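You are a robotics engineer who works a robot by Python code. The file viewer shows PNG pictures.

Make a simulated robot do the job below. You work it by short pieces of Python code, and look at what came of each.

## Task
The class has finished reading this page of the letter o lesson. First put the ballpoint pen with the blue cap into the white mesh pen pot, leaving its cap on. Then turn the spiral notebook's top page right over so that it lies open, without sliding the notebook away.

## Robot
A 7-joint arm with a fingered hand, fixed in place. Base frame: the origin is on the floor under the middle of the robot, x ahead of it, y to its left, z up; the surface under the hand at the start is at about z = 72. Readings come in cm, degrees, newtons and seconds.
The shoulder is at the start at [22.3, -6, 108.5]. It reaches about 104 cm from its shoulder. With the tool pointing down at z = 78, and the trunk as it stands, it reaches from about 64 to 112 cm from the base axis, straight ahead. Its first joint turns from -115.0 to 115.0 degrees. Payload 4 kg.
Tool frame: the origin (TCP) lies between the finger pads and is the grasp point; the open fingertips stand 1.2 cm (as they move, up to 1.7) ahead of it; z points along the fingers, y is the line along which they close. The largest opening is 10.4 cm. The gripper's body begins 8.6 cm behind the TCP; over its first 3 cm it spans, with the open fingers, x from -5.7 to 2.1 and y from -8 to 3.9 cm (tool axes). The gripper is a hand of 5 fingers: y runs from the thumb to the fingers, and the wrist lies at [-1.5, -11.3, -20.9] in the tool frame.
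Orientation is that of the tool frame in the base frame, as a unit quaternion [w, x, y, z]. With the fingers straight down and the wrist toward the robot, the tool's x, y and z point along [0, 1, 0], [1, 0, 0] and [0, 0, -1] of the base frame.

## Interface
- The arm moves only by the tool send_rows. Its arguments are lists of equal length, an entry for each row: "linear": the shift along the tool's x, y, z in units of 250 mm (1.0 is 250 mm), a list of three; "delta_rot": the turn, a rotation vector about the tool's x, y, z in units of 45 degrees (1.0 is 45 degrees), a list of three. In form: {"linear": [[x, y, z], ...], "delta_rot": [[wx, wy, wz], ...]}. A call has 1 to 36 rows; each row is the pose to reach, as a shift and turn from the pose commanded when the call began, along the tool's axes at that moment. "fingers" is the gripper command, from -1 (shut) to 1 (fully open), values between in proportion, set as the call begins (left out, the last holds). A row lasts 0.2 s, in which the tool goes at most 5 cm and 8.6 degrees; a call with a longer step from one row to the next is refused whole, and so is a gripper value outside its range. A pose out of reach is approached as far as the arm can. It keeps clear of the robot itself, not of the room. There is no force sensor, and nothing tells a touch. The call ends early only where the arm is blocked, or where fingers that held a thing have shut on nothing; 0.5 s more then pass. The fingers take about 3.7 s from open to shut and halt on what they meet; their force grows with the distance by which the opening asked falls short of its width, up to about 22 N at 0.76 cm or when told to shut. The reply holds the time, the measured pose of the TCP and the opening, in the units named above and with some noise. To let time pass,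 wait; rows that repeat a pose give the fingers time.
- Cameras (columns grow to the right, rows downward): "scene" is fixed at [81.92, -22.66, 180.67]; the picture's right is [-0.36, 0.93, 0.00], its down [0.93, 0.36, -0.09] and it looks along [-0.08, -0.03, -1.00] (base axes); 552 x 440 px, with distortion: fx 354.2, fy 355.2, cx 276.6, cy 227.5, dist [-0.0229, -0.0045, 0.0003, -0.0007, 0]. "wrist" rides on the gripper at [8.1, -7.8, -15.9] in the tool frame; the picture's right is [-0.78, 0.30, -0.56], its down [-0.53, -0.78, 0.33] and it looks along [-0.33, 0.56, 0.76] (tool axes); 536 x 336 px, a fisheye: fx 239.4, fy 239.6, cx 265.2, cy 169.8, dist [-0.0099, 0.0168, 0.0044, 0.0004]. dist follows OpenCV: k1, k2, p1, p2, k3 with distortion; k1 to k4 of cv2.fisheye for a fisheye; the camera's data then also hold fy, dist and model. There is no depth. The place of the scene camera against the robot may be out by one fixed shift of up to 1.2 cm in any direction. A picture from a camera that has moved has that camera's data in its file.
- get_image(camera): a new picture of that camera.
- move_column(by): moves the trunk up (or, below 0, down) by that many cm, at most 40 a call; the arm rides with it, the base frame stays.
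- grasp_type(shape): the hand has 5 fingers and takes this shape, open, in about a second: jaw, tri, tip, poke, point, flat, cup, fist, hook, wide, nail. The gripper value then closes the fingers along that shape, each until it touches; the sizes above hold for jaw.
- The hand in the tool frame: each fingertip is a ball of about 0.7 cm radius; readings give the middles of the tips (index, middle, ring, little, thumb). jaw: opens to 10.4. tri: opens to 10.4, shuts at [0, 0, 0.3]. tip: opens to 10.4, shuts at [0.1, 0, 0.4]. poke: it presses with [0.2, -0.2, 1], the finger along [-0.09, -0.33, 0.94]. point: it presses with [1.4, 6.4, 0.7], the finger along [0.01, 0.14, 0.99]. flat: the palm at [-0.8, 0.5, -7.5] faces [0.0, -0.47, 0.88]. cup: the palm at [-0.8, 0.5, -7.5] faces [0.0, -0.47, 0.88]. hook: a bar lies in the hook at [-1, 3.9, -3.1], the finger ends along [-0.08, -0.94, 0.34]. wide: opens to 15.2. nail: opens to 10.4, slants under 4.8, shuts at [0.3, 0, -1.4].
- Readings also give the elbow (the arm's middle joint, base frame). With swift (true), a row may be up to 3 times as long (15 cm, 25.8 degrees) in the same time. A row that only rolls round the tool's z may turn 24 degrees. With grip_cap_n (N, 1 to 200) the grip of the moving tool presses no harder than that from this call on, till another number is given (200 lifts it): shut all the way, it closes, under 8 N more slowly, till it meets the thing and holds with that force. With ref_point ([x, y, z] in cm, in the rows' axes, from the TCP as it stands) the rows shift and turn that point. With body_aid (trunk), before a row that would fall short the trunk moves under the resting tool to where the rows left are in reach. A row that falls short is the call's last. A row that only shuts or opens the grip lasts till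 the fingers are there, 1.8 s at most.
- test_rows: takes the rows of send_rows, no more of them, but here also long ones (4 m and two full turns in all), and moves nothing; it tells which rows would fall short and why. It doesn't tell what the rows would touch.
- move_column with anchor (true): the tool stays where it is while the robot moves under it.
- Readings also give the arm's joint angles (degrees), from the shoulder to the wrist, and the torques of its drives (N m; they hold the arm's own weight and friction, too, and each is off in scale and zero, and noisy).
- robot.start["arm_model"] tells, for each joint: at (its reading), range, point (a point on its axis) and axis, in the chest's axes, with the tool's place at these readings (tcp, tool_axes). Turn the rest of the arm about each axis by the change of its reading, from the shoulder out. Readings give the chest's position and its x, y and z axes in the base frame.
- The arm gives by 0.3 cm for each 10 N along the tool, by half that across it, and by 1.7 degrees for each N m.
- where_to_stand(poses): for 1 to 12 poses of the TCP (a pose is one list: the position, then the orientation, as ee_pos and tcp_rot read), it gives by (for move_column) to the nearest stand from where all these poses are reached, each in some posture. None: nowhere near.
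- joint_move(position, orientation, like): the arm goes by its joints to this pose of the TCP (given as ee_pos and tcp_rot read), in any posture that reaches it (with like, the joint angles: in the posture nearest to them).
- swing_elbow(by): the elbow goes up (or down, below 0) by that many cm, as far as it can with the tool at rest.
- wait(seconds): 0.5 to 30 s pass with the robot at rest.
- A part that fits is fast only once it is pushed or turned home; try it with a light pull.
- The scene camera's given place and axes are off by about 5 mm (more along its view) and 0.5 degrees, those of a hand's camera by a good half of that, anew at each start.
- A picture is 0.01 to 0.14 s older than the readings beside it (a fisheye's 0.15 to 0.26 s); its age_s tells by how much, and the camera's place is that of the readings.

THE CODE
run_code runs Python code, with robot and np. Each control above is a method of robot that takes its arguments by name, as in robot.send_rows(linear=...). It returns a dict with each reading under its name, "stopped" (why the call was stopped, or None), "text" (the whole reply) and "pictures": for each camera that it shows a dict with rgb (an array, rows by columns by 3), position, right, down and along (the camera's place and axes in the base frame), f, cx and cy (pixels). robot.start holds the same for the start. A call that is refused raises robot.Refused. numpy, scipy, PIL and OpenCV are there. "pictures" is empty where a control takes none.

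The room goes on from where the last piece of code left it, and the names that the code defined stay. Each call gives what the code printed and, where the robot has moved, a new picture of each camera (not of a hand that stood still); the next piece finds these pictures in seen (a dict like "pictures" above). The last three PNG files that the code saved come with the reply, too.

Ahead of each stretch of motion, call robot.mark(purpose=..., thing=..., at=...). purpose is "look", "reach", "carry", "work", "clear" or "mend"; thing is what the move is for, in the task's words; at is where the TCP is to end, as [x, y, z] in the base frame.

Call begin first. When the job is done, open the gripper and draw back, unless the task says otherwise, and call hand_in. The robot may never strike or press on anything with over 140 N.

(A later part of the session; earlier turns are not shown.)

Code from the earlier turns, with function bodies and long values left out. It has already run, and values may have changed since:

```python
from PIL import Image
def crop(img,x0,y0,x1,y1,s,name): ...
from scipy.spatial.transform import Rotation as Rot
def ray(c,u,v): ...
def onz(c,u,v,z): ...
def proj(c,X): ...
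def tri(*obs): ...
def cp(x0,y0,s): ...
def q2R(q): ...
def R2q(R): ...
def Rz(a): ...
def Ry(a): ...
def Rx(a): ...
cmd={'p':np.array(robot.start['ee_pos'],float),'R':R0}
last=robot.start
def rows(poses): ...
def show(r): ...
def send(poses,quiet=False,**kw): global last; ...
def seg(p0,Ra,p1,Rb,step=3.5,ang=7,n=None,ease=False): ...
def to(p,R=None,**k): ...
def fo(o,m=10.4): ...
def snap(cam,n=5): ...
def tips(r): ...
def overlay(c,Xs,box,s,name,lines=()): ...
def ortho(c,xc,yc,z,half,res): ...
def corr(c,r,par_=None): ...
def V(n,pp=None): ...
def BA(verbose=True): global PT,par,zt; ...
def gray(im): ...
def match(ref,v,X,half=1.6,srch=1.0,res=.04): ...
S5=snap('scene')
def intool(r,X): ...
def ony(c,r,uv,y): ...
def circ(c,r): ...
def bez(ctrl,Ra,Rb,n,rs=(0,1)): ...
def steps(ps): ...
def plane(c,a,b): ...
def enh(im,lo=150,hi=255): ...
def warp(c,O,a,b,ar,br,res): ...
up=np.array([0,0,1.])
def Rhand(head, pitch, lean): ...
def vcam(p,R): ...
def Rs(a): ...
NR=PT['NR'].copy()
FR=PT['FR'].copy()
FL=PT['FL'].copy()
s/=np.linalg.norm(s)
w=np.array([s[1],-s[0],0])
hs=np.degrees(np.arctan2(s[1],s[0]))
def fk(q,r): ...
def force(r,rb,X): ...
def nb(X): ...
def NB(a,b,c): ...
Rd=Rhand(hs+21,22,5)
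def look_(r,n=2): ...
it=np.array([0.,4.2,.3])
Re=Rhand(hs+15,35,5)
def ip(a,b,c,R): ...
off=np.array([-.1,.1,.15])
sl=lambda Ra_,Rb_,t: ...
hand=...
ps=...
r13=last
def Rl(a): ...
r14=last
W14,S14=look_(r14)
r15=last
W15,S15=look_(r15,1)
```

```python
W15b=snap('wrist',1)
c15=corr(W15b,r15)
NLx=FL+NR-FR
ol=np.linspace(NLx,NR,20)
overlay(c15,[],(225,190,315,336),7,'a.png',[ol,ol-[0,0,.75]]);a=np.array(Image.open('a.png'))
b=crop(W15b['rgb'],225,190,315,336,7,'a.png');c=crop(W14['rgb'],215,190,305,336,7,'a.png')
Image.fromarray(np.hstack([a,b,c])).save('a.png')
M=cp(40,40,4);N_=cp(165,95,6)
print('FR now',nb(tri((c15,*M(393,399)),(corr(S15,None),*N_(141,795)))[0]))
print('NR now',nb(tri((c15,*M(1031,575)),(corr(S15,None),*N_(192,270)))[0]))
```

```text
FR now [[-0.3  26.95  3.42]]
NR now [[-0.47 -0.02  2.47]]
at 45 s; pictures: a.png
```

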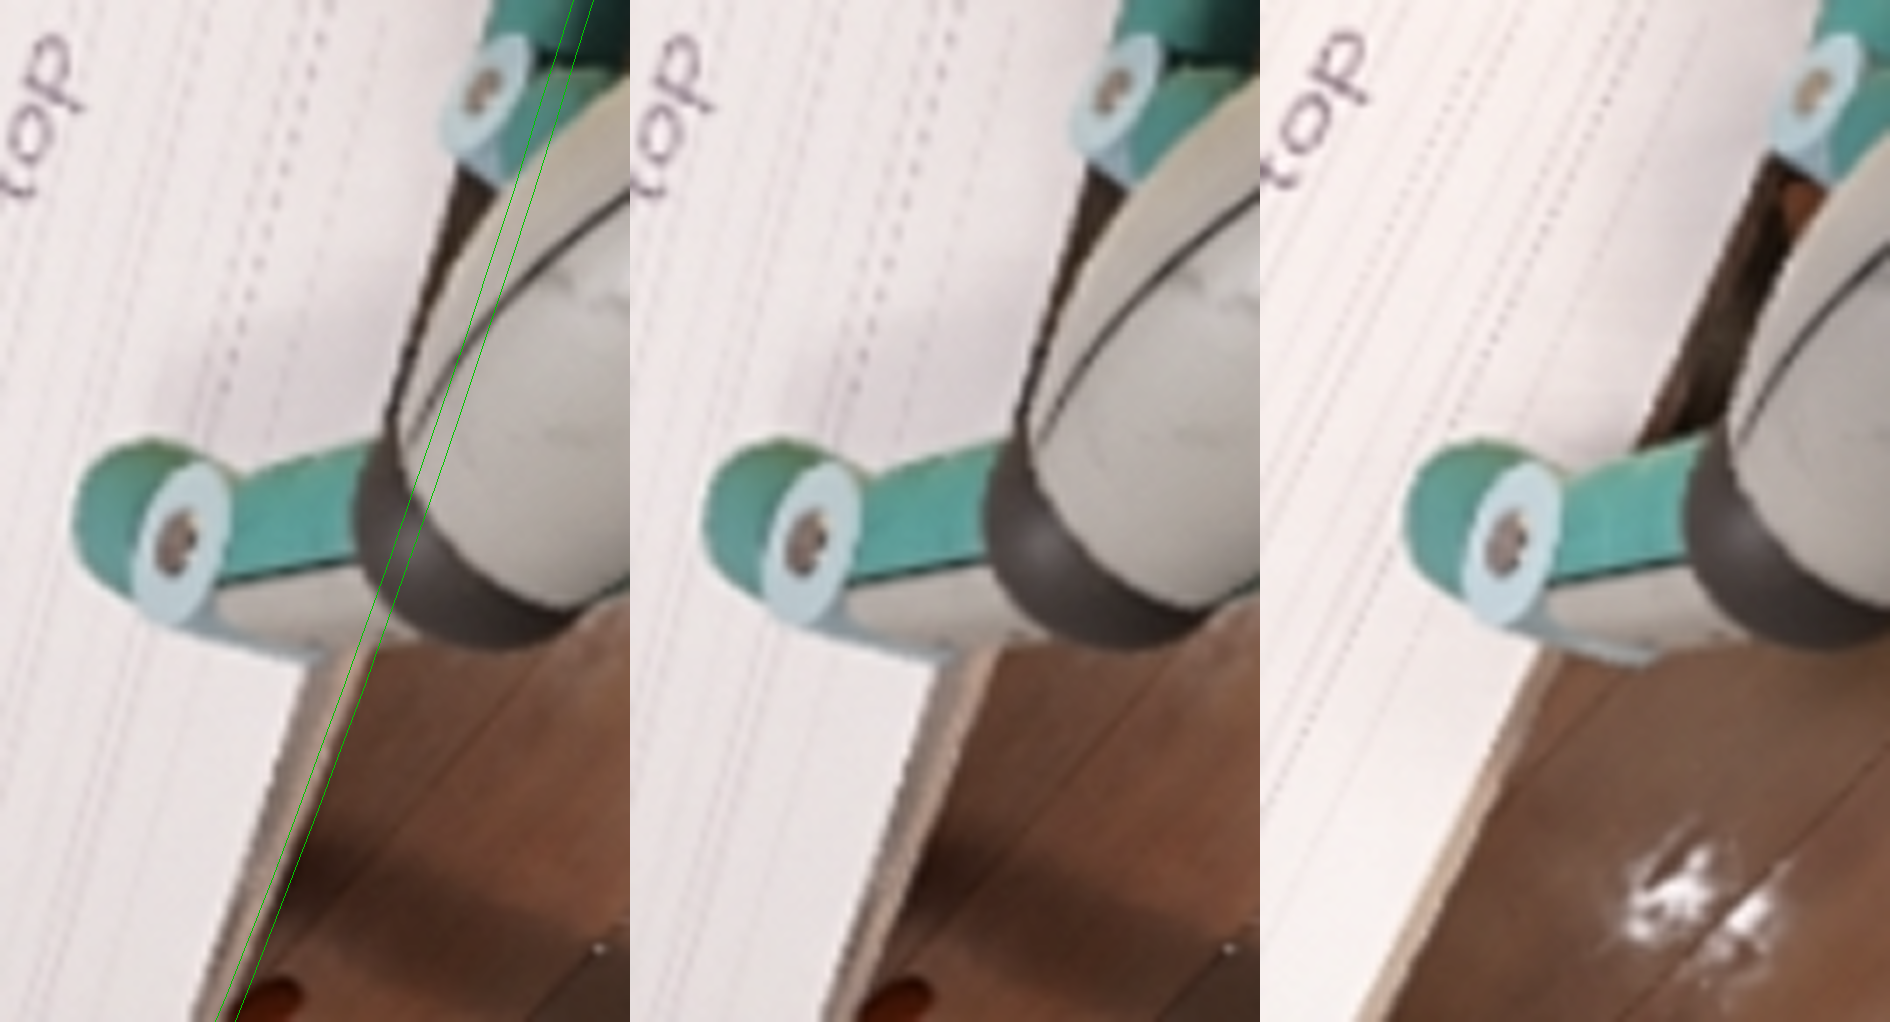

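```python
# current notebook frame from the scene picture
cS=corr(S15,None)
NLn=onz(cS,*N_(582,311),72.6);FLn=onz(cS,*N_(542,826),73.65)
print(nb(NLn),nb(FLn))
s3=(FLn-NLn)/np.linalg.norm(FLn-NLn);er0=np.cross(s3,up);er0/=np.linalg.norm(er0);n0=np.cross(er0,s3)
print(s3,er0,n0)
def pf(X,th):
    d=np.atleast_2d(X)-NLn;return np.stack([d@Rs(th).apply(er0),d@s3,d@Rs(th).apply(n0)],1).round(2)
print(pf(tips(r15),7.5),pf(NB(-.47,-.02,2.47),7.5))
tt=np.array([0,-4.3,.24])
from scipy.interpolate import PchipInterpolator as PC
def plan(keys,n):
    keys=np.array(keys,float);f=PC(keys[:,0],keys[:,1:]);out=[]
    u=np.arange(1,n+1)/n;u=.35*u+.65*(3*u**2-2*u**3)
    for a in keys[0,0]+u*(keys[-1,0]-keys[0,0]):
        r_,s_,yaw,pit,ro=f(a)
        R=Rot.from_rotvec(s*np.radians(ro))*Rhand(hs+yaw,pit,5)
        X=NLn+r_*Rs(a).apply(er0)+s_*s3
        out.append((X-R.apply(it)-off,R))
    return out
X0=cmd['p']+off+cmd['R'].apply(it);q=pf(X0,0)[0];a0=np.degrees(np.arctan2(q[2],q[0]));r0_=np.hypot(q[0],q[2]);print(a0,r0_,q[1])
def report(ps):
    for p,R in ps:
        Hh=p+off+R.apply(hand);q=pf(Hh,0);an=np.degrees(np.arctan2(q[:,2],q[:,0]))%360;rr=np.hypot(q[:,0],q[:,2])
        print('idx',an[0].round(),rr[0].round(1),q[0,1],'thumb',an[3].round(),rr[3].round(1),q[3,1],'mid s',q[4,1],q[5,1],'wrist',(p+R.apply([-1.5,-11.3,-20.9])).round(0))
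for pit,ro,yw in [(35,-30,0),(45,-20,-3),(50,-15,-3),(30,-20,-3)]:
    keys=[[a0,r0_,q[1],15,35,20],[20,18.4,2.1,13,33,20],[40,17.3,1.9,7,33,15],[85,16.5,1.8,0,(35+pit)/2,-4],[115,14,1.7,yw,pit,(ro-4)/2],[138,11,1.6,yw,pit,ro]]
    ps=plan(keys,26);print(pit,ro,steps(ps),robot.test_rows(**rows(ps))['text'].split('\n')[0]);report(ps[-1:])
report(ps[::2])
```

```text
[[-20.37   0.11  -0.22]] [[-20.13  27.11   0.83]]
[0.95526331 0.29319249 0.03886089] [ 0.29341413 -0.95598543  0.        ] [-0.03715045 -0.01140234  0.99924463]
[[20.17  2.56 -0.54]
 [18.4  -2.8   3.43]
 [17.95 -4.44  2.76]
 [17.9  -5.63  2.25]
 [13.2   0.78  3.93]] [[20.08  0.15  0.07]]
6.049066704199566 20.212543135389968 2.55
35 -30 (np.float64(1.9601326325644686), np.float64(3.2748904155207055)) would fall short: row 14, 15, 16, 17, 18, 19, 20, 21, 22, 23, 24, 25, 26 (row 14: joint 4 at its end (1 is at the shoulder); short by 0.8 cm and 1.0 degrees; the last pose is in reach with the trunk moved by 5.0 cm; with body_aid the robot looks for a place from which the rows are in reach)
idx 138.0 11.0 1.6 thumb 167.0 16.2 1.76 mid s -1.65 -1.39 wrist [ 28. -19.  83.]
45 -20 (np.float64(1.958971898247185), np.float64(3.612937646166953)) would fall short: row 14, 15, 16, 17, 18, 19, 20, 21, 22, 23, 24, 25, 26 (row 14: joint 4 at its end (1 is at the shoulder); short by 0.8 cm and 1.0 degrees; the last pose is in reach with the trunk moved by 10.0 cm; with body_aid the robot looks for a place from which the rows are in reach)
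idx 138.0 11.0 1.6 thumb 163.0 17.0 2.36 mid s -1.34 -0.88 wrist [ 31. -17.  88.]
50 -15 (np.float64(1.9573001392240477), np.float64(3.9124112578658337)) would fall short: row 14, 15, 16, 17, 18, 19, 20, 21, 22, 23, 24, 25, 26 (row 14: joint 4 at its end (1 is at the shoulder); short by 1.0 cm and 2.0 degrees; the last pose is in reach with the trunk moved by 10.0 cm; with body_aid the robot looks for a place from which the rows are in reach)
idx 138.0 11.0 1.6 thumb 161.0 17.4 2.43 mid s -1.18 -0.7 wrist [ 32. -17.  91.]
30 -20 (np.float64(1.9588654350431316), np.float64(3.316893903703655)) would fall short: row 14, 15, 16, 17, 18, 19, 20, 21, 22, 23, 24, 25, 26 (row 14: joint 4 at its end (1 is at the shoulder); short by 0.5 cm and 1.0 degrees; the last pose is in reach with the trunk moved by 5.0 cm; with body_aid the robot looks for a place from which the rows are in reach)
idx 138.0 11.0 1.6 thumb 163.0 17.1 2.2 mid s -1.65 -1.26 wrist [ 28. -19.  84.]
idx 8.0 19.9 2.46 thumb 28.0 13.7 0.73 mid s -0.98 -1.29 wrist [ 38. -59.  90.]
idx 15.0 19.0 2.23 thumb 38.0 13.6 0.6 mid s -1.22 -1.51 wrist [ 37. -58.  92.]
idx 23.0 18.2 2.05 thumb 50.0 14.0 0.67 mid s -1.39 -1.6 wrist [ 37. -55.  94.]
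idx 34.0 17.5 1.94 thumb 62.0 14.5 1.05 mid s -1.46 -1.52 wrist [ 36. -51.  97.]
idx 46.0 17.2 1.88 thumb 75.0 15.3 1.4 mid s -1.48 -1.41 wrist [ 35. -47.  99.]
idx 59.0 17.0 1.85 thumb 88.0 16.2 1.67 mid s -1.47 -1.32 wrist [ 34. -42. 100.]
idx 72.0 16.8 1.83 thumb 101.0 17.1 1.89 mid s -1.47 -1.23 wrist [ 33. -36. 100.]
idx 85.0 16.5 1.8 thumb 114.0 18.0 2.08 mid s -1.47 -1.17 wrist [ 31. -31.  99.]
idx 98.0 15.7 1.76 thumb 126.0 18.5 2.26 mid s -1.49 -1.13 wrist [ 30. -26.  97.]
idx 110.0 14.5 1.72 thumb 137.0 18.5 2.35 mid s -1.52 -1.12 wrist [ 29. -23.  93.]
idx 121.0 13.4 1.68 thumb 146.0 18.2 2.31 mid s -1.57 -1.17 wrist [ 29. -21.  90.]
idx 129.0 12.2 1.64 thumb 155.0 17.8 2.26 mid s -1.61 -1.21 wrist [ 28. -20.  87.]
idx 136.0 11.3 1.61 thumb 161.0 17.3 2.22 mid s -1.64 -1.25 wrist [ 28. -19.  85.]
at 45 s; pictures: scene, wrist
```

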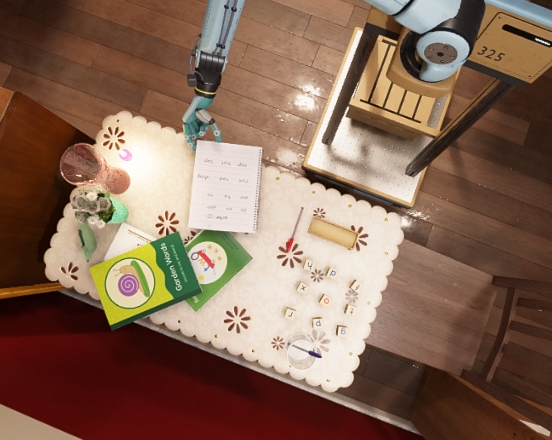

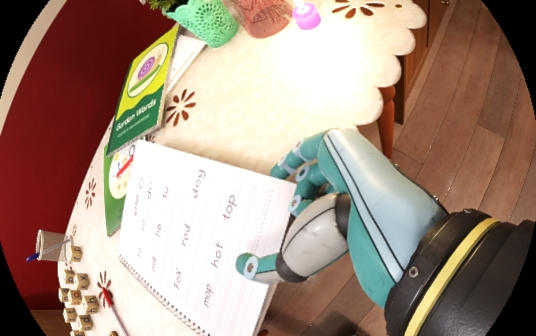

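```python
for pit,ro,yw in [(25,-12,2),(25,-6,3),(22,0,4),(18,-12,3)]:
    keys=[[a0,r0_,q[1],15,35,20],[20,18.2,2.15,13,32,20],[40,16.3,2.05,9,28,18],[85,13.5,2.0,yw+1,pit,5],[115,11.8,2.0,yw,pit,(ro+5)/2],[145,9.5,2.0,yw,pit,ro]]
    ps=plan(keys,22);print(pit,ro,steps(ps),robot.test_rows(**rows(ps))['text'].split('\n')[0]);report(ps[-1:])
report(ps[::2])
```

```text
25 -12 (np.float64(2.219445797195359), np.float64(2.977801946114779)) would fall short: row 13, 14, 15, 16, 17, 18, 19, 20, 21, 22 (row 13: joint 4 at its end (1 is at the shoulder); short by 1.2 cm and 1.0 degrees; the last pose is in reach with the trunk moved by 5.0 cm; with body_aid the robot looks for a place from which the rows are in reach)
idx 145.0 9.5 2.0 thumb 165.0 16.8 1.85 mid s -1.41 -1.26 wrist [ 28. -23.  84.]
25 -6 (np.float64(2.2172920438041768), np.float64(2.9813418713869013)) would fall short: row 13, 14, 15, 16, 17, 18, 19, 20, 21, 22 (row 13: joint 4 at its end (1 is at the shoulder); short by 0.9 cm and 1.0 degrees; the last pose is in reach with the trunk moved by 5.0 cm; with body_aid the robot looks for a place from which the rows are in reach)
idx 145.0 9.5 2.0 thumb 162.0 17.1 1.73 mid s -1.42 -1.31 wrist [ 28. -24.  85.]
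22 0 (np.float64(2.2143020050968403), np.float64(3.2153682418684726)) would fall short: row 14, 15, 16, 17, 18, 19, 20, 21, 22 (row 14: joint 4 at its end (1 is at the shoulder); short by 1.8 cm and 1.0 degrees; the last pose is in reach with the trunk moved by 5.0 cm; with body_aid the robot looks for a place from which the rows are in reach)
idx 145.0 9.5 2.0 thumb 159.0 17.4 1.58 mid s -1.46 -1.39 wrist [ 27. -25.  86.]
18 -12 (np.float64(2.215328121528849), np.float64(3.4840020931779088)) would fall short: row 14, 15, 16, 17, 18, 19 (row 14: joint 4 at its end (1 is at the shoulder); short by 1.4 cm and 2.0 degrees; another posture of the arm reaches the last pose; with body_aid the robot looks for a place from which the rows are in reach)
idx 145.0 9.5 2.0 thumb 165.0 16.8 1.61 mid s -1.46 -1.4 wrist [ 27. -24.  81.]
idx 9.0 19.8 2.45 thumb 29.0 13.7 0.73 mid s -0.99 -1.31 wrist [ 38. -59.  90.]
idx 17.0 18.5 2.19 thumb 42.0 13.6 0.63 mid s -1.27 -1.54 wrist [ 37. -57.  92.]
idx 29.0 17.3 2.09 thumb 58.0 14.0 0.83 mid s -1.38 -1.56 wrist [ 36. -53.  95.]
idx 43.0 16.1 2.04 thumb 75.0 14.7 1.13 mid s -1.43 -1.51 wrist [ 34. -49.  96.]
idx 59.0 15.0 2.02 thumb 91.0 15.5 1.34 mid s -1.46 -1.48 wrist [ 32. -43.  96.]
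idx 76.0 14.0 2.0 thumb 107.0 16.2 1.5 mid s -1.47 -1.44 wrist [ 30. -37.  95.]
idx 92.0 13.1 2.0 thumb 122.0 16.8 1.6 mid s -1.46 -1.4 wrist [ 29. -32.  93.]
idx 108.0 12.2 2.0 thumb 135.0 17.3 1.66 mid s -1.46 -1.38 wrist [ 28. -29.  90.]
idx 122.0 11.3 2.0 thumb 147.0 17.3 1.65 mid s -1.46 -1.38 wrist [ 27. -26.  87.]
idx 134.0 10.4 2.0 thumb 156.0 17.2 1.63 mid s -1.46 -1.39 wrist [ 27. -25.  84.]
idx 142.0 9.7 2.0 thumb 163.0 16.9 1.62 mid s -1.46 -1.4 wrist [ 27. -24.  82.]
at 45 s; pictures: scene, wrist
```

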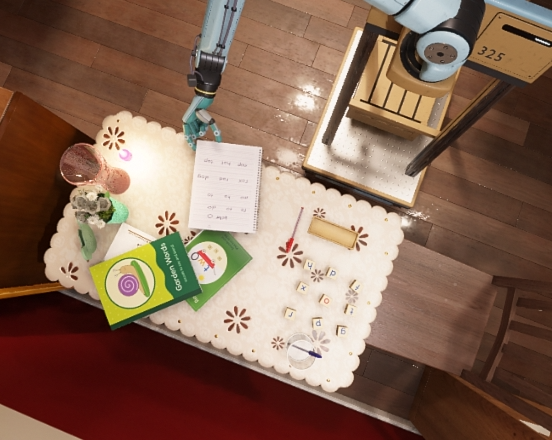

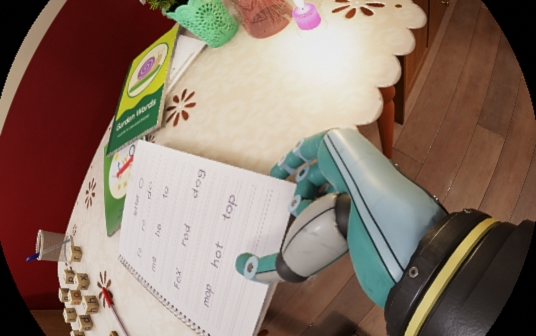

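```python
for pit,ro,yw in [(10,-12,3),(6,-12,3),(4,-18,2),(0,-25,2)]:
    keys=[[a0,r0_,q[1],15,35,20],[20,18.2,2.15,13,30,20],[40,16.3,2.0,9,21,18],[85,13.5,1.95,yw+1,pit,5],[115,11.8,1.95,yw,pit,(ro+5)/2],[145,9.5,1.95,yw,pit,ro]]
    ps=plan(keys,22);print(pit,ro,steps(ps),robot.test_rows(**rows(ps))['text'].split('\n')[0]);report(ps[-1:])
crop(S15['rgb'],290,0,552,220,4,'a.png');crop(S5['rgb'],290,0,552,220,4,'b.png');
```

```text
10 -12 (np.float64(2.215320005808208), np.float64(3.5041242581248304)) every row is in reach
idx 145.0 9.5 1.95 thumb 165.0 16.8 1.46 mid s -1.49 -1.48 wrist [ 26. -25.  78.]
6 -12 (np.float64(2.214251053171971), np.float64(4.1450616588230815)) every row is in reach
idx 145.0 9.5 1.95 thumb 165.0 16.8 1.41 mid s -1.45 -1.47 wrist [ 26. -25.  77.]
4 -18 (np.float64(2.2163249571123282), np.float64(4.5522689670457614)) every row is in reach
idx 145.0 9.5 1.95 thumb 168.0 16.4 1.5 mid s -1.41 -1.41 wrist [ 26. -25.  75.]
0 -25 (np.float64(2.215264555920487), np.float64(5.330482796137537)) every row is in reach
idx 145.0 9.5 1.95 thumb 171.0 16.0 1.41 mid s -1.35 -1.39 wrist [ 27. -26.  72.]
at 45 s; pictures: scene, wrist, a.png, b.png
```

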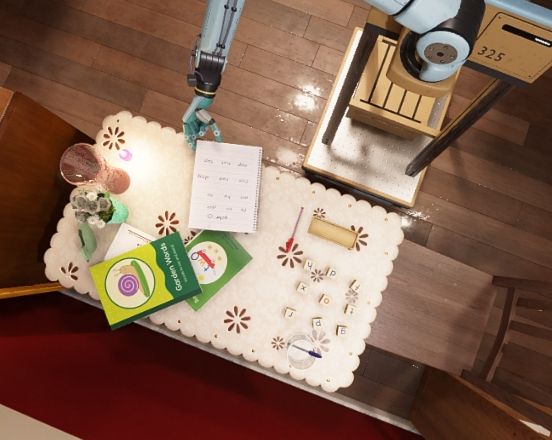

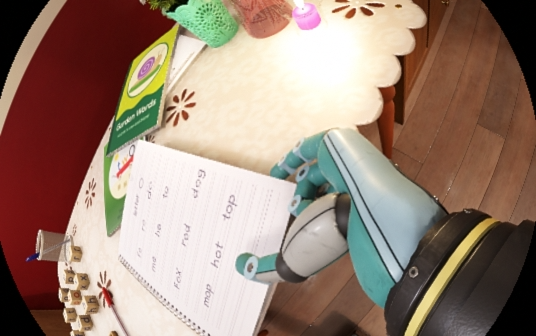

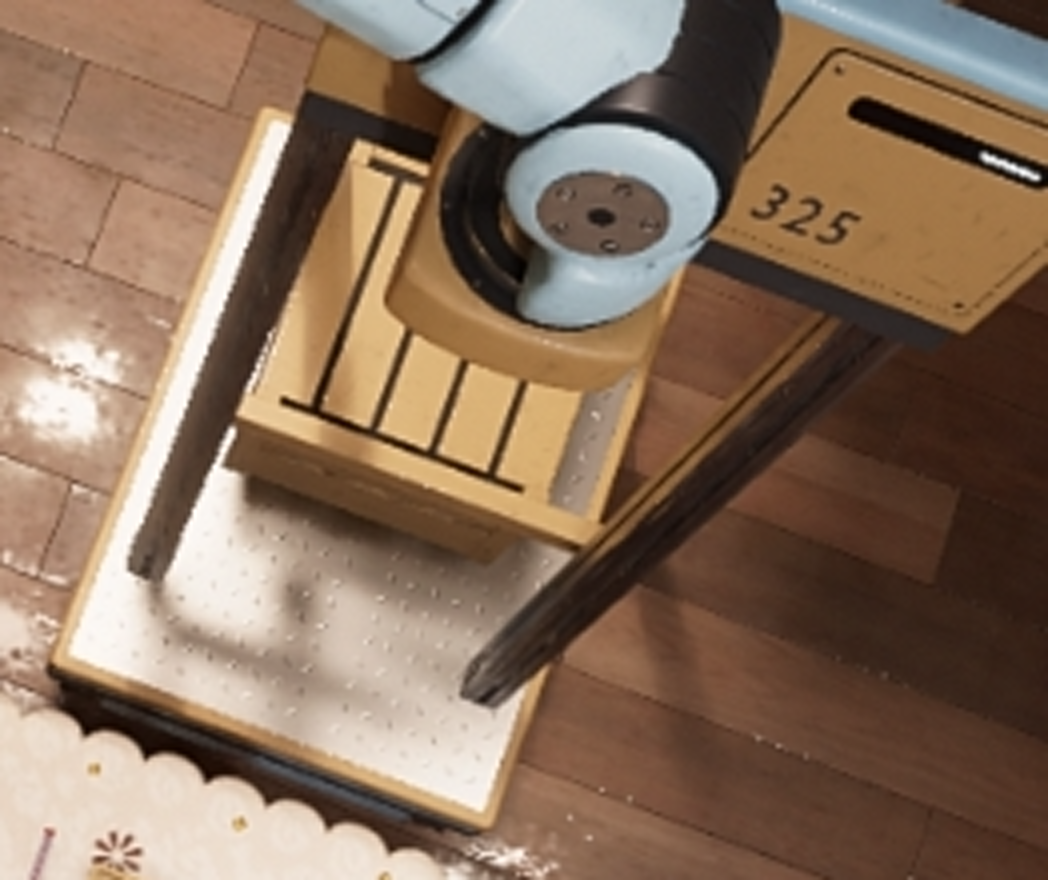

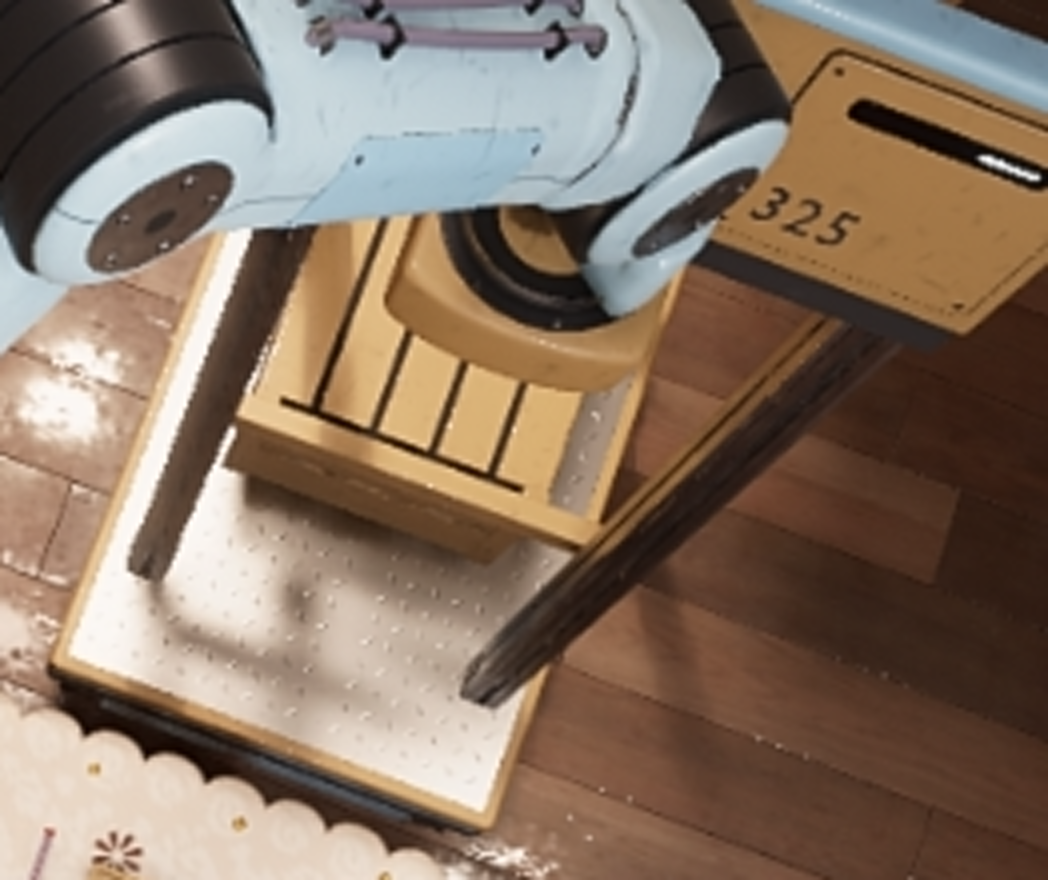

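```python
keys=[[a0,r0_,q[1],15,35,20],[20,18.2,2.15,13,30,20],[40,16.3,2.0,8,20,18],[85,13.5,1.95,2,8,5],[115,11.8,1.95,1,8,-5],[147,9.5,1.95,1,8,-16]]
allp=plan(keys,24);t_=robot.test_rows(**rows(allp))['text'];print(t_)
if 'every row' in t_:
    robot.mark(purpose='work',thing="spiral notebook's top page",at=allp[-1][0].tolist())
    report(allp[9:11])
    r=send(allp[:11]);r16=last
    W16,S16=look_(r16,1)
```

```text
every row is in reach
fingertips at the last pose, as now bent (base frame): [[51.2, -32.1, 77.8], [45.0, -29.4, 76.8], [44.0, -29.7, 75.3], [43.2, -30.0, 74.3], [48.6, -24.2, 76.2]]
idx 61.0 14.9 1.96 thumb 93.0 15.7 1.43 mid s -1.5 -1.49 wrist [ 31. -41.  93.]
idx 69.0 14.4 1.96 thumb 101.0 16.0 1.54 mid s -1.48 -1.45 wrist [ 30. -39.  92.]
stopped None
time 47.6
ee_pos [52.84, -41.12, 87.21]
tcp_rot [-0.213, 0.76, 0.046, 0.612]
finger_gap 7.04
fingertips [[0.03, 4.19, 0.38], [-0.88, -0.4, -4.69], [-2.5, -0.74, -5.46], [-3.61, -0.75, -6.13], [0.01, -4.28, 0.23]]
joint angles [96.2, 57.1, 19.6, 137.1, -61.6, -63.3, 77.4]
joint torques [1.24, -22.86, 2.97, 0.51, -0.63, -1.21, -0.05]
elbow [19.42, -43.83, 128.43]
err [-0.33  0.04  0.08] [ 0.27 -0.12 -0.19]
[[-15.15   1.33  13.23]
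 [-19.35  -4.01  14.41]
 [-20.03  -5.06  13.08]
 [-20.26  -5.92  12.14]
 [-23.29   0.83  15.5 ]] F [ 8.2 -3.6 -3.7]
at 48 s; pictures: scene, wrist, a.png, b.png
```

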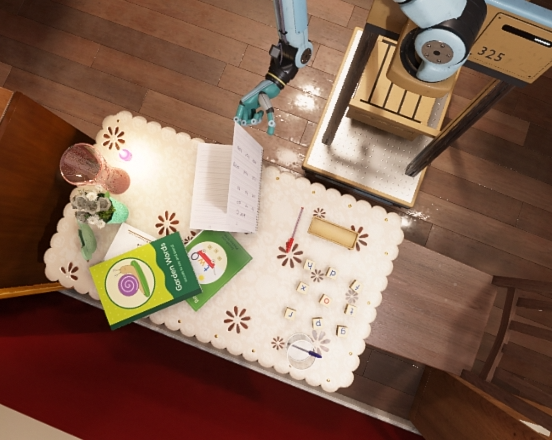

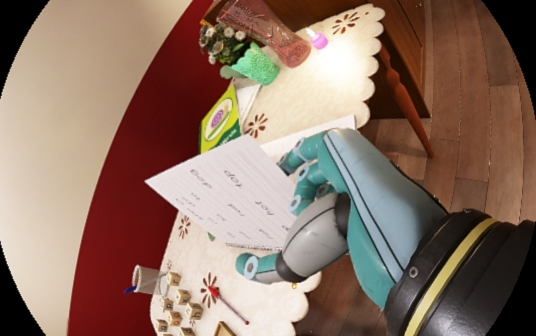

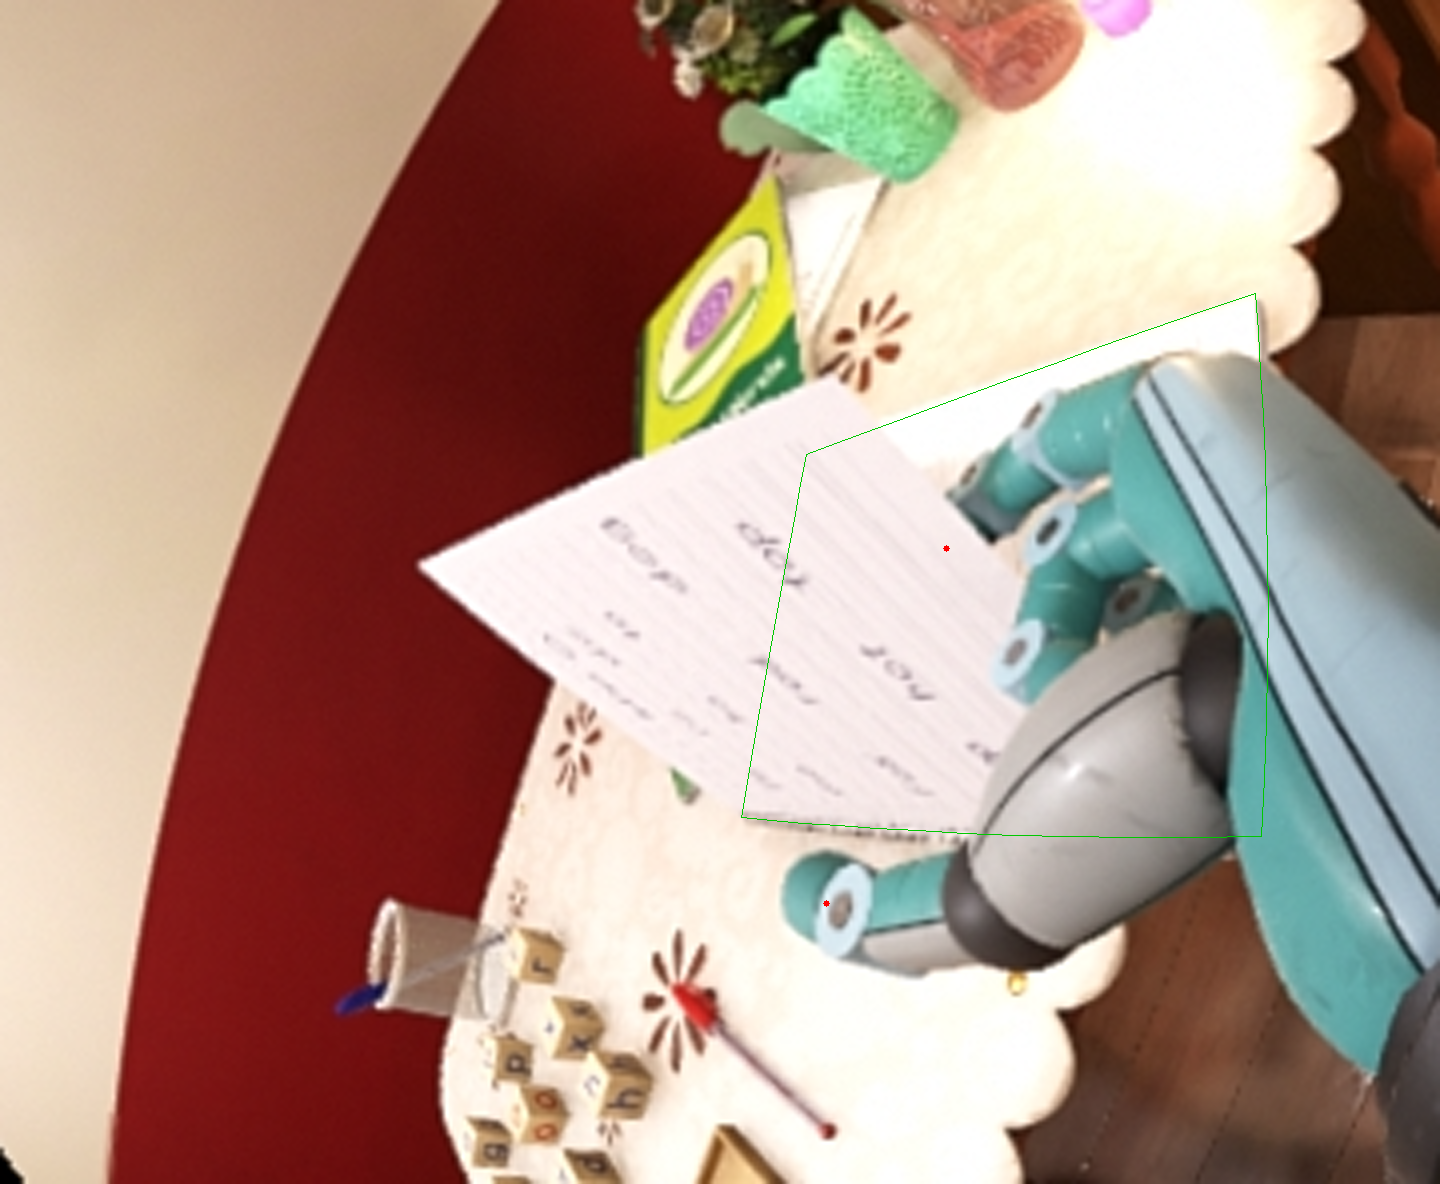

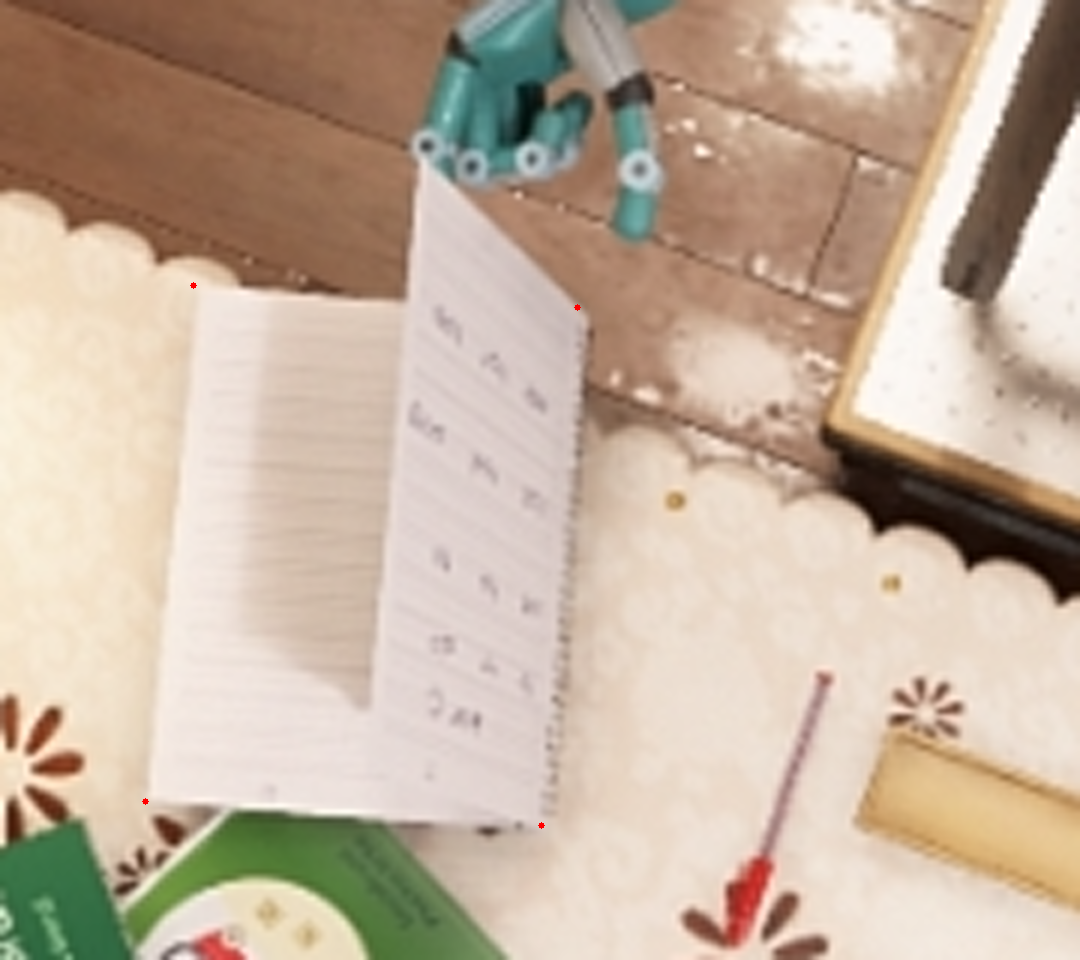

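```python
print(pf(tips(r16),72))
print(pf(tri((corr(W16,r16),*M(836,376)),(corr(S16,None),*N_(420,155)))[0],72))
ps=[(p+.2*s,R) for p,R in allp[11:]]
t_=robot.test_rows(**rows(ps))['text'];print(t_)
if 'every row' in t_:
    r=send(ps);r17=last
    W17,S17=look_(r17,1);print(pf(tips(r17),165))
```

```text
[[14.35  1.79 -0.82]
 [14.38 -3.53  3.57]
 [12.95 -4.65  3.81]
 [12.02 -5.54  3.74]
 [14.02  1.3   7.63]]
[[19.64  0.05 -0.3 ]]
every row is in reach
fingertips at the last pose, as now bent (base frame): [[51.4, -32.0, 77.8], [45.2, -29.3, 76.8], [44.2, -29.6, 75.3], [43.4, -30.0, 74.3], [48.7, -24.1, 76.2]]
stopped None
time 50.6
ee_pos [49.87, -28.1, 77.1]
tcp_rot [-0.031, 0.735, 0.177, 0.654]
finger_gap 7.04
fingertips [[0.03, 4.19, 0.38], [-0.88, -0.4, -4.69], [-2.5, -0.74, -5.46], [-3.61, -0.75, -6.13], [0.01, -4.28, 0.23]]
joint angles [95.5, 90.5, 10.4, 137.4, -72.8, -93.9, 27.6]
joint torques [0.62, -21.28, 2.01, 5.05, -1.14, -0.8, -0.09]
elbow [18.69, -48.21, 104.15]
err [-0.04  0.14  0.17] [ 0.25  0.33 -0.1 ]
[[-28.34   2.28   5.03]
 [-32.8   -2.89   4.02]
 [-32.85  -3.89   2.49]
 [-32.67  -4.71   1.5 ]
 [-36.66   2.09   3.46]] F [17.5 -9.6 -2.3]
[[ 9.06  2.3  -2.92]
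 [13.11 -2.94 -1.  ]
 [12.77 -4.    0.45]
 [12.34 -4.86  1.32]
 [16.69  1.98  0.74]]
at 51 s; pictures: scene, wrist, a.png, b.png
```

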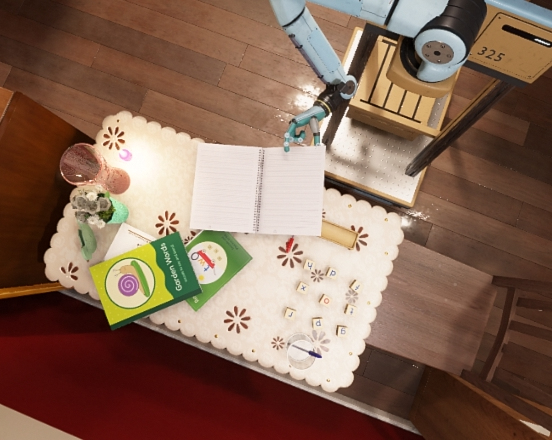

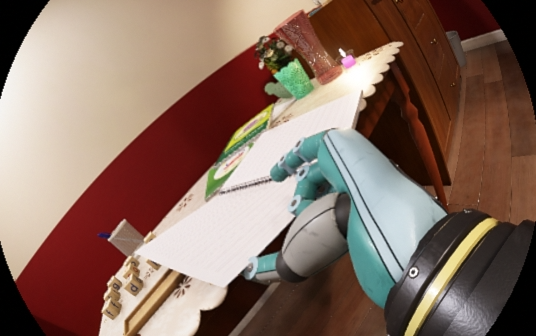

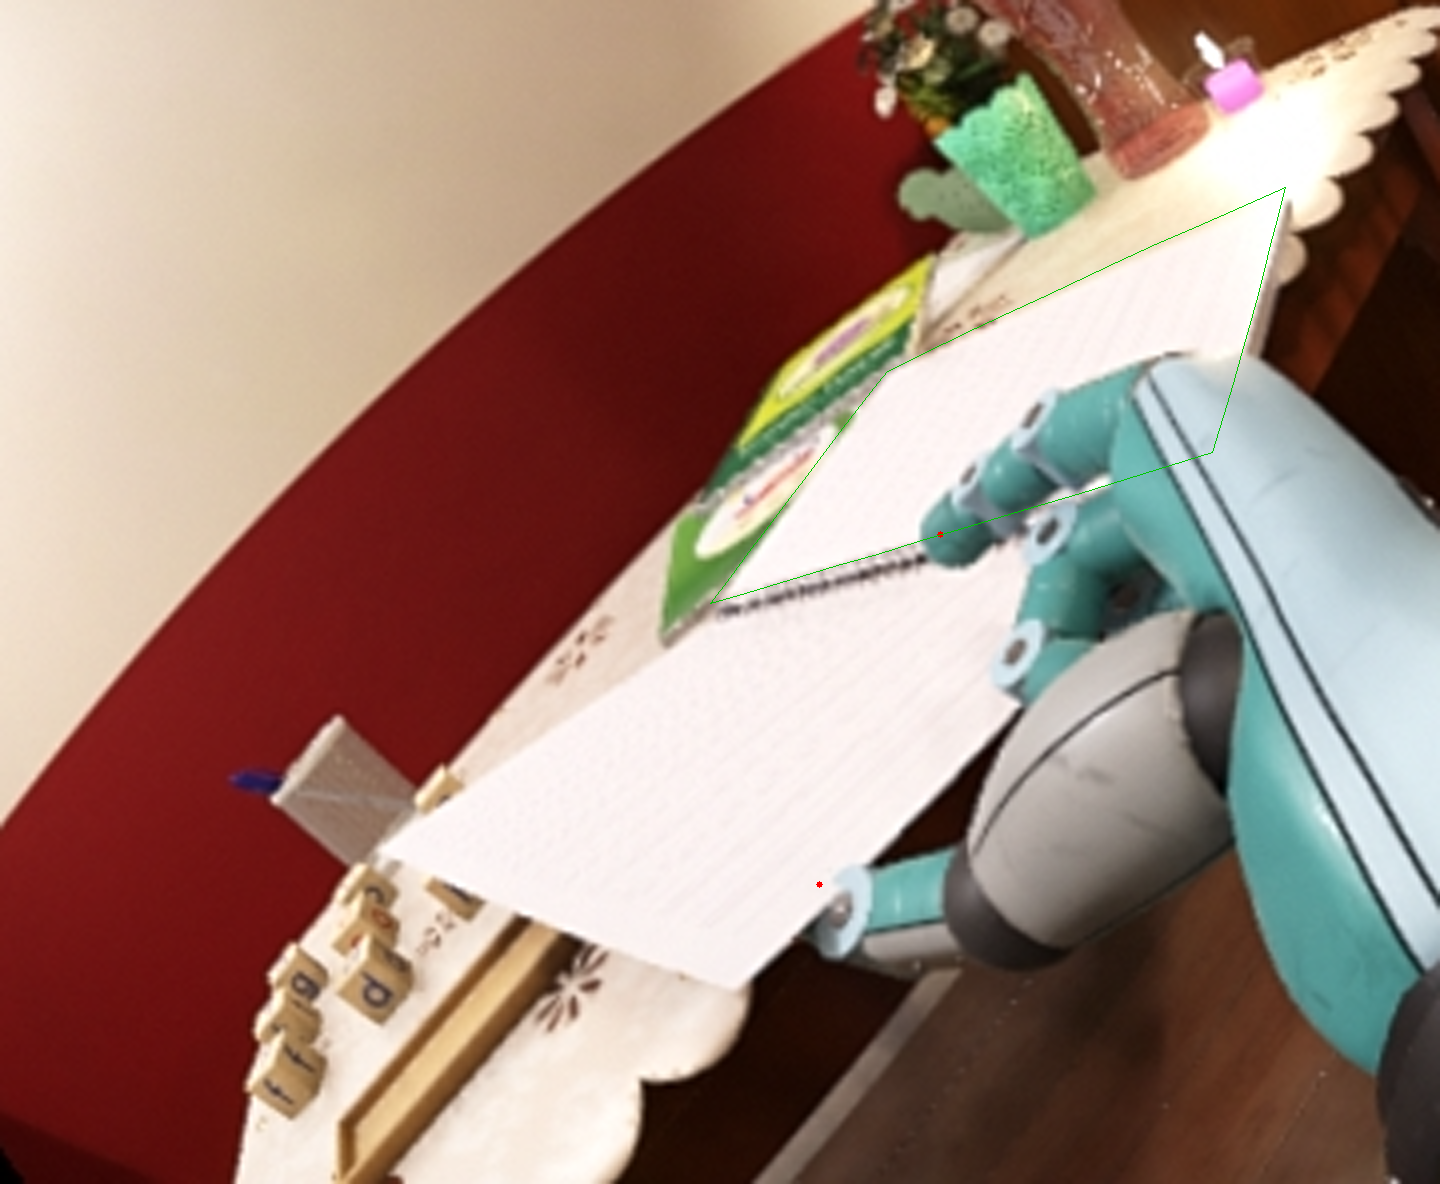

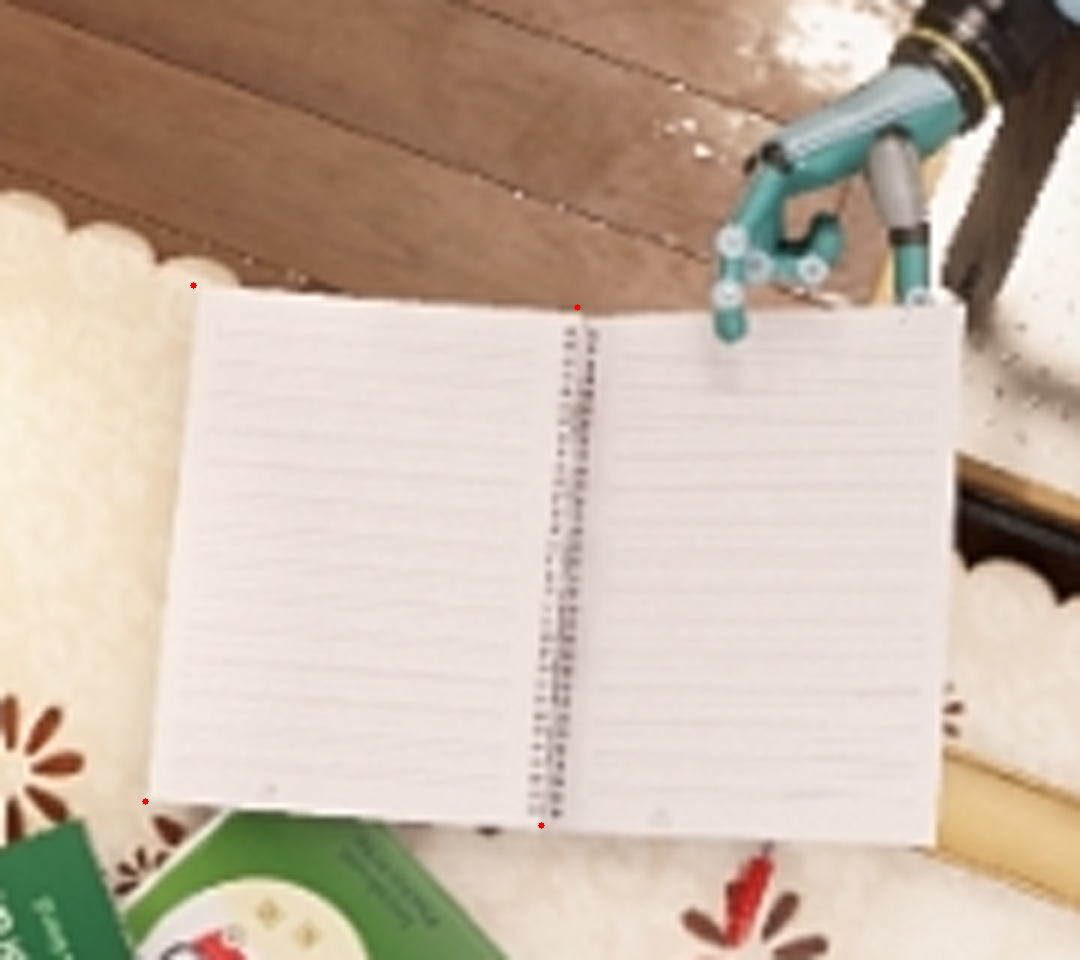

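```python
p0=cmd['p'].copy();Rc=cmd['R']
ps=[(NLn+Rs(a).apply(p0-NLn),Rs(a)*Rc) for a in (3,7,11,14,17,19)]
pe,Rend=ps[-1]
ps2=[(pe-a*s+b*w+c*up,Rend) for a,b,c in [(1.2,0,0),(3,0,0),(5,.8,0),(7,3,.5),(8.5,6,1.2),(9.3,9,2),(9.5,10.5,2.5)]]
t_=robot.test_rows(**rows(ps+ps2))['text'];print(t_);report([ps[-1],ps2[-1]])
print((pe+Rend.apply(hand)).round(1))
if 'every row' in t_:
    robot.mark(purpose='work',thing="spiral notebook's top page",at=pe.tolist())
    r=send(ps,quiet=True)
    if not r['stopped']:
        robot.mark(purpose='clear',thing="spiral notebook's top page",at=ps2[-1][0].tolist())
        r=send(ps2,fingers=1)
    r18=last;W18,S18=look_(r18,2)
```

```text
every row is in reach
fingertips at the last pose, as now bent (base frame): [[45.3, -43.7, 77.5], [39.3, -41.5, 75.1], [38.4, -42.2, 73.6], [37.7, -42.9, 72.7], [43.0, -36.7, 73.3]]
idx 166.0 9.5 2.15 thumb 187.0 16.6 1.91 mid s -1.24 -1.16 wrist [ 27. -24.  68.]
idx 75.0 5.4 -7.15 thumb 171.0 6.0 -7.39 mid s -10.54 -10.46 wrist [ 21. -36.  71.]
[[ 51.2 -30.9  74.9]
 [ 49.4 -31.7  75.6]
 [ 47.1 -32.4  76.2]
 [ 49.  -23.9  70.6]
 [ 47.8 -31.2  73.6]
 [ 47.2 -29.   72.5]
 [ 47.  -32.   72.1]
 [ 46.4 -29.8  71. ]
 [ 45.6 -32.6  70.6]
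 [ 42.4 -34.6  71.1]]
stopped None
time 54.3
ee_pos [43.94, -40.42, 75.39]
tcp_rot [0.097, 0.697, 0.278, 0.654]
finger_gap 10.15
fingertips [[0.05, 5.6, 0.26], [-0.88, -0.4, -4.69], [-2.5, -0.74, -5.46], [-3.61, -0.75, -6.13], [0.01, -5.93, 0.23]]
joint angles [98.8, 86.9, 4.7, 118.1, -83.7, -100.7, 35.2]
joint torques [1.04, -25.44, 1.81, 2.23, -0.62, -1.04, -0.01]
elbow [16.33, -48.06, 106.45]
err [-0.02 -0.06  0.08] [0.09 0.1  0.27]
[[-17.66  -7.24   5.37]
 [-22.77 -12.26   2.2 ]
 [-22.32 -13.26   0.74]
 [-21.83 -14.09  -0.13]
 [-27.64  -7.26  -0.41]] F [ 8.6 -4.8  0.9]
at 54 s; pictures: scene, wrist, a.png, b.png
```

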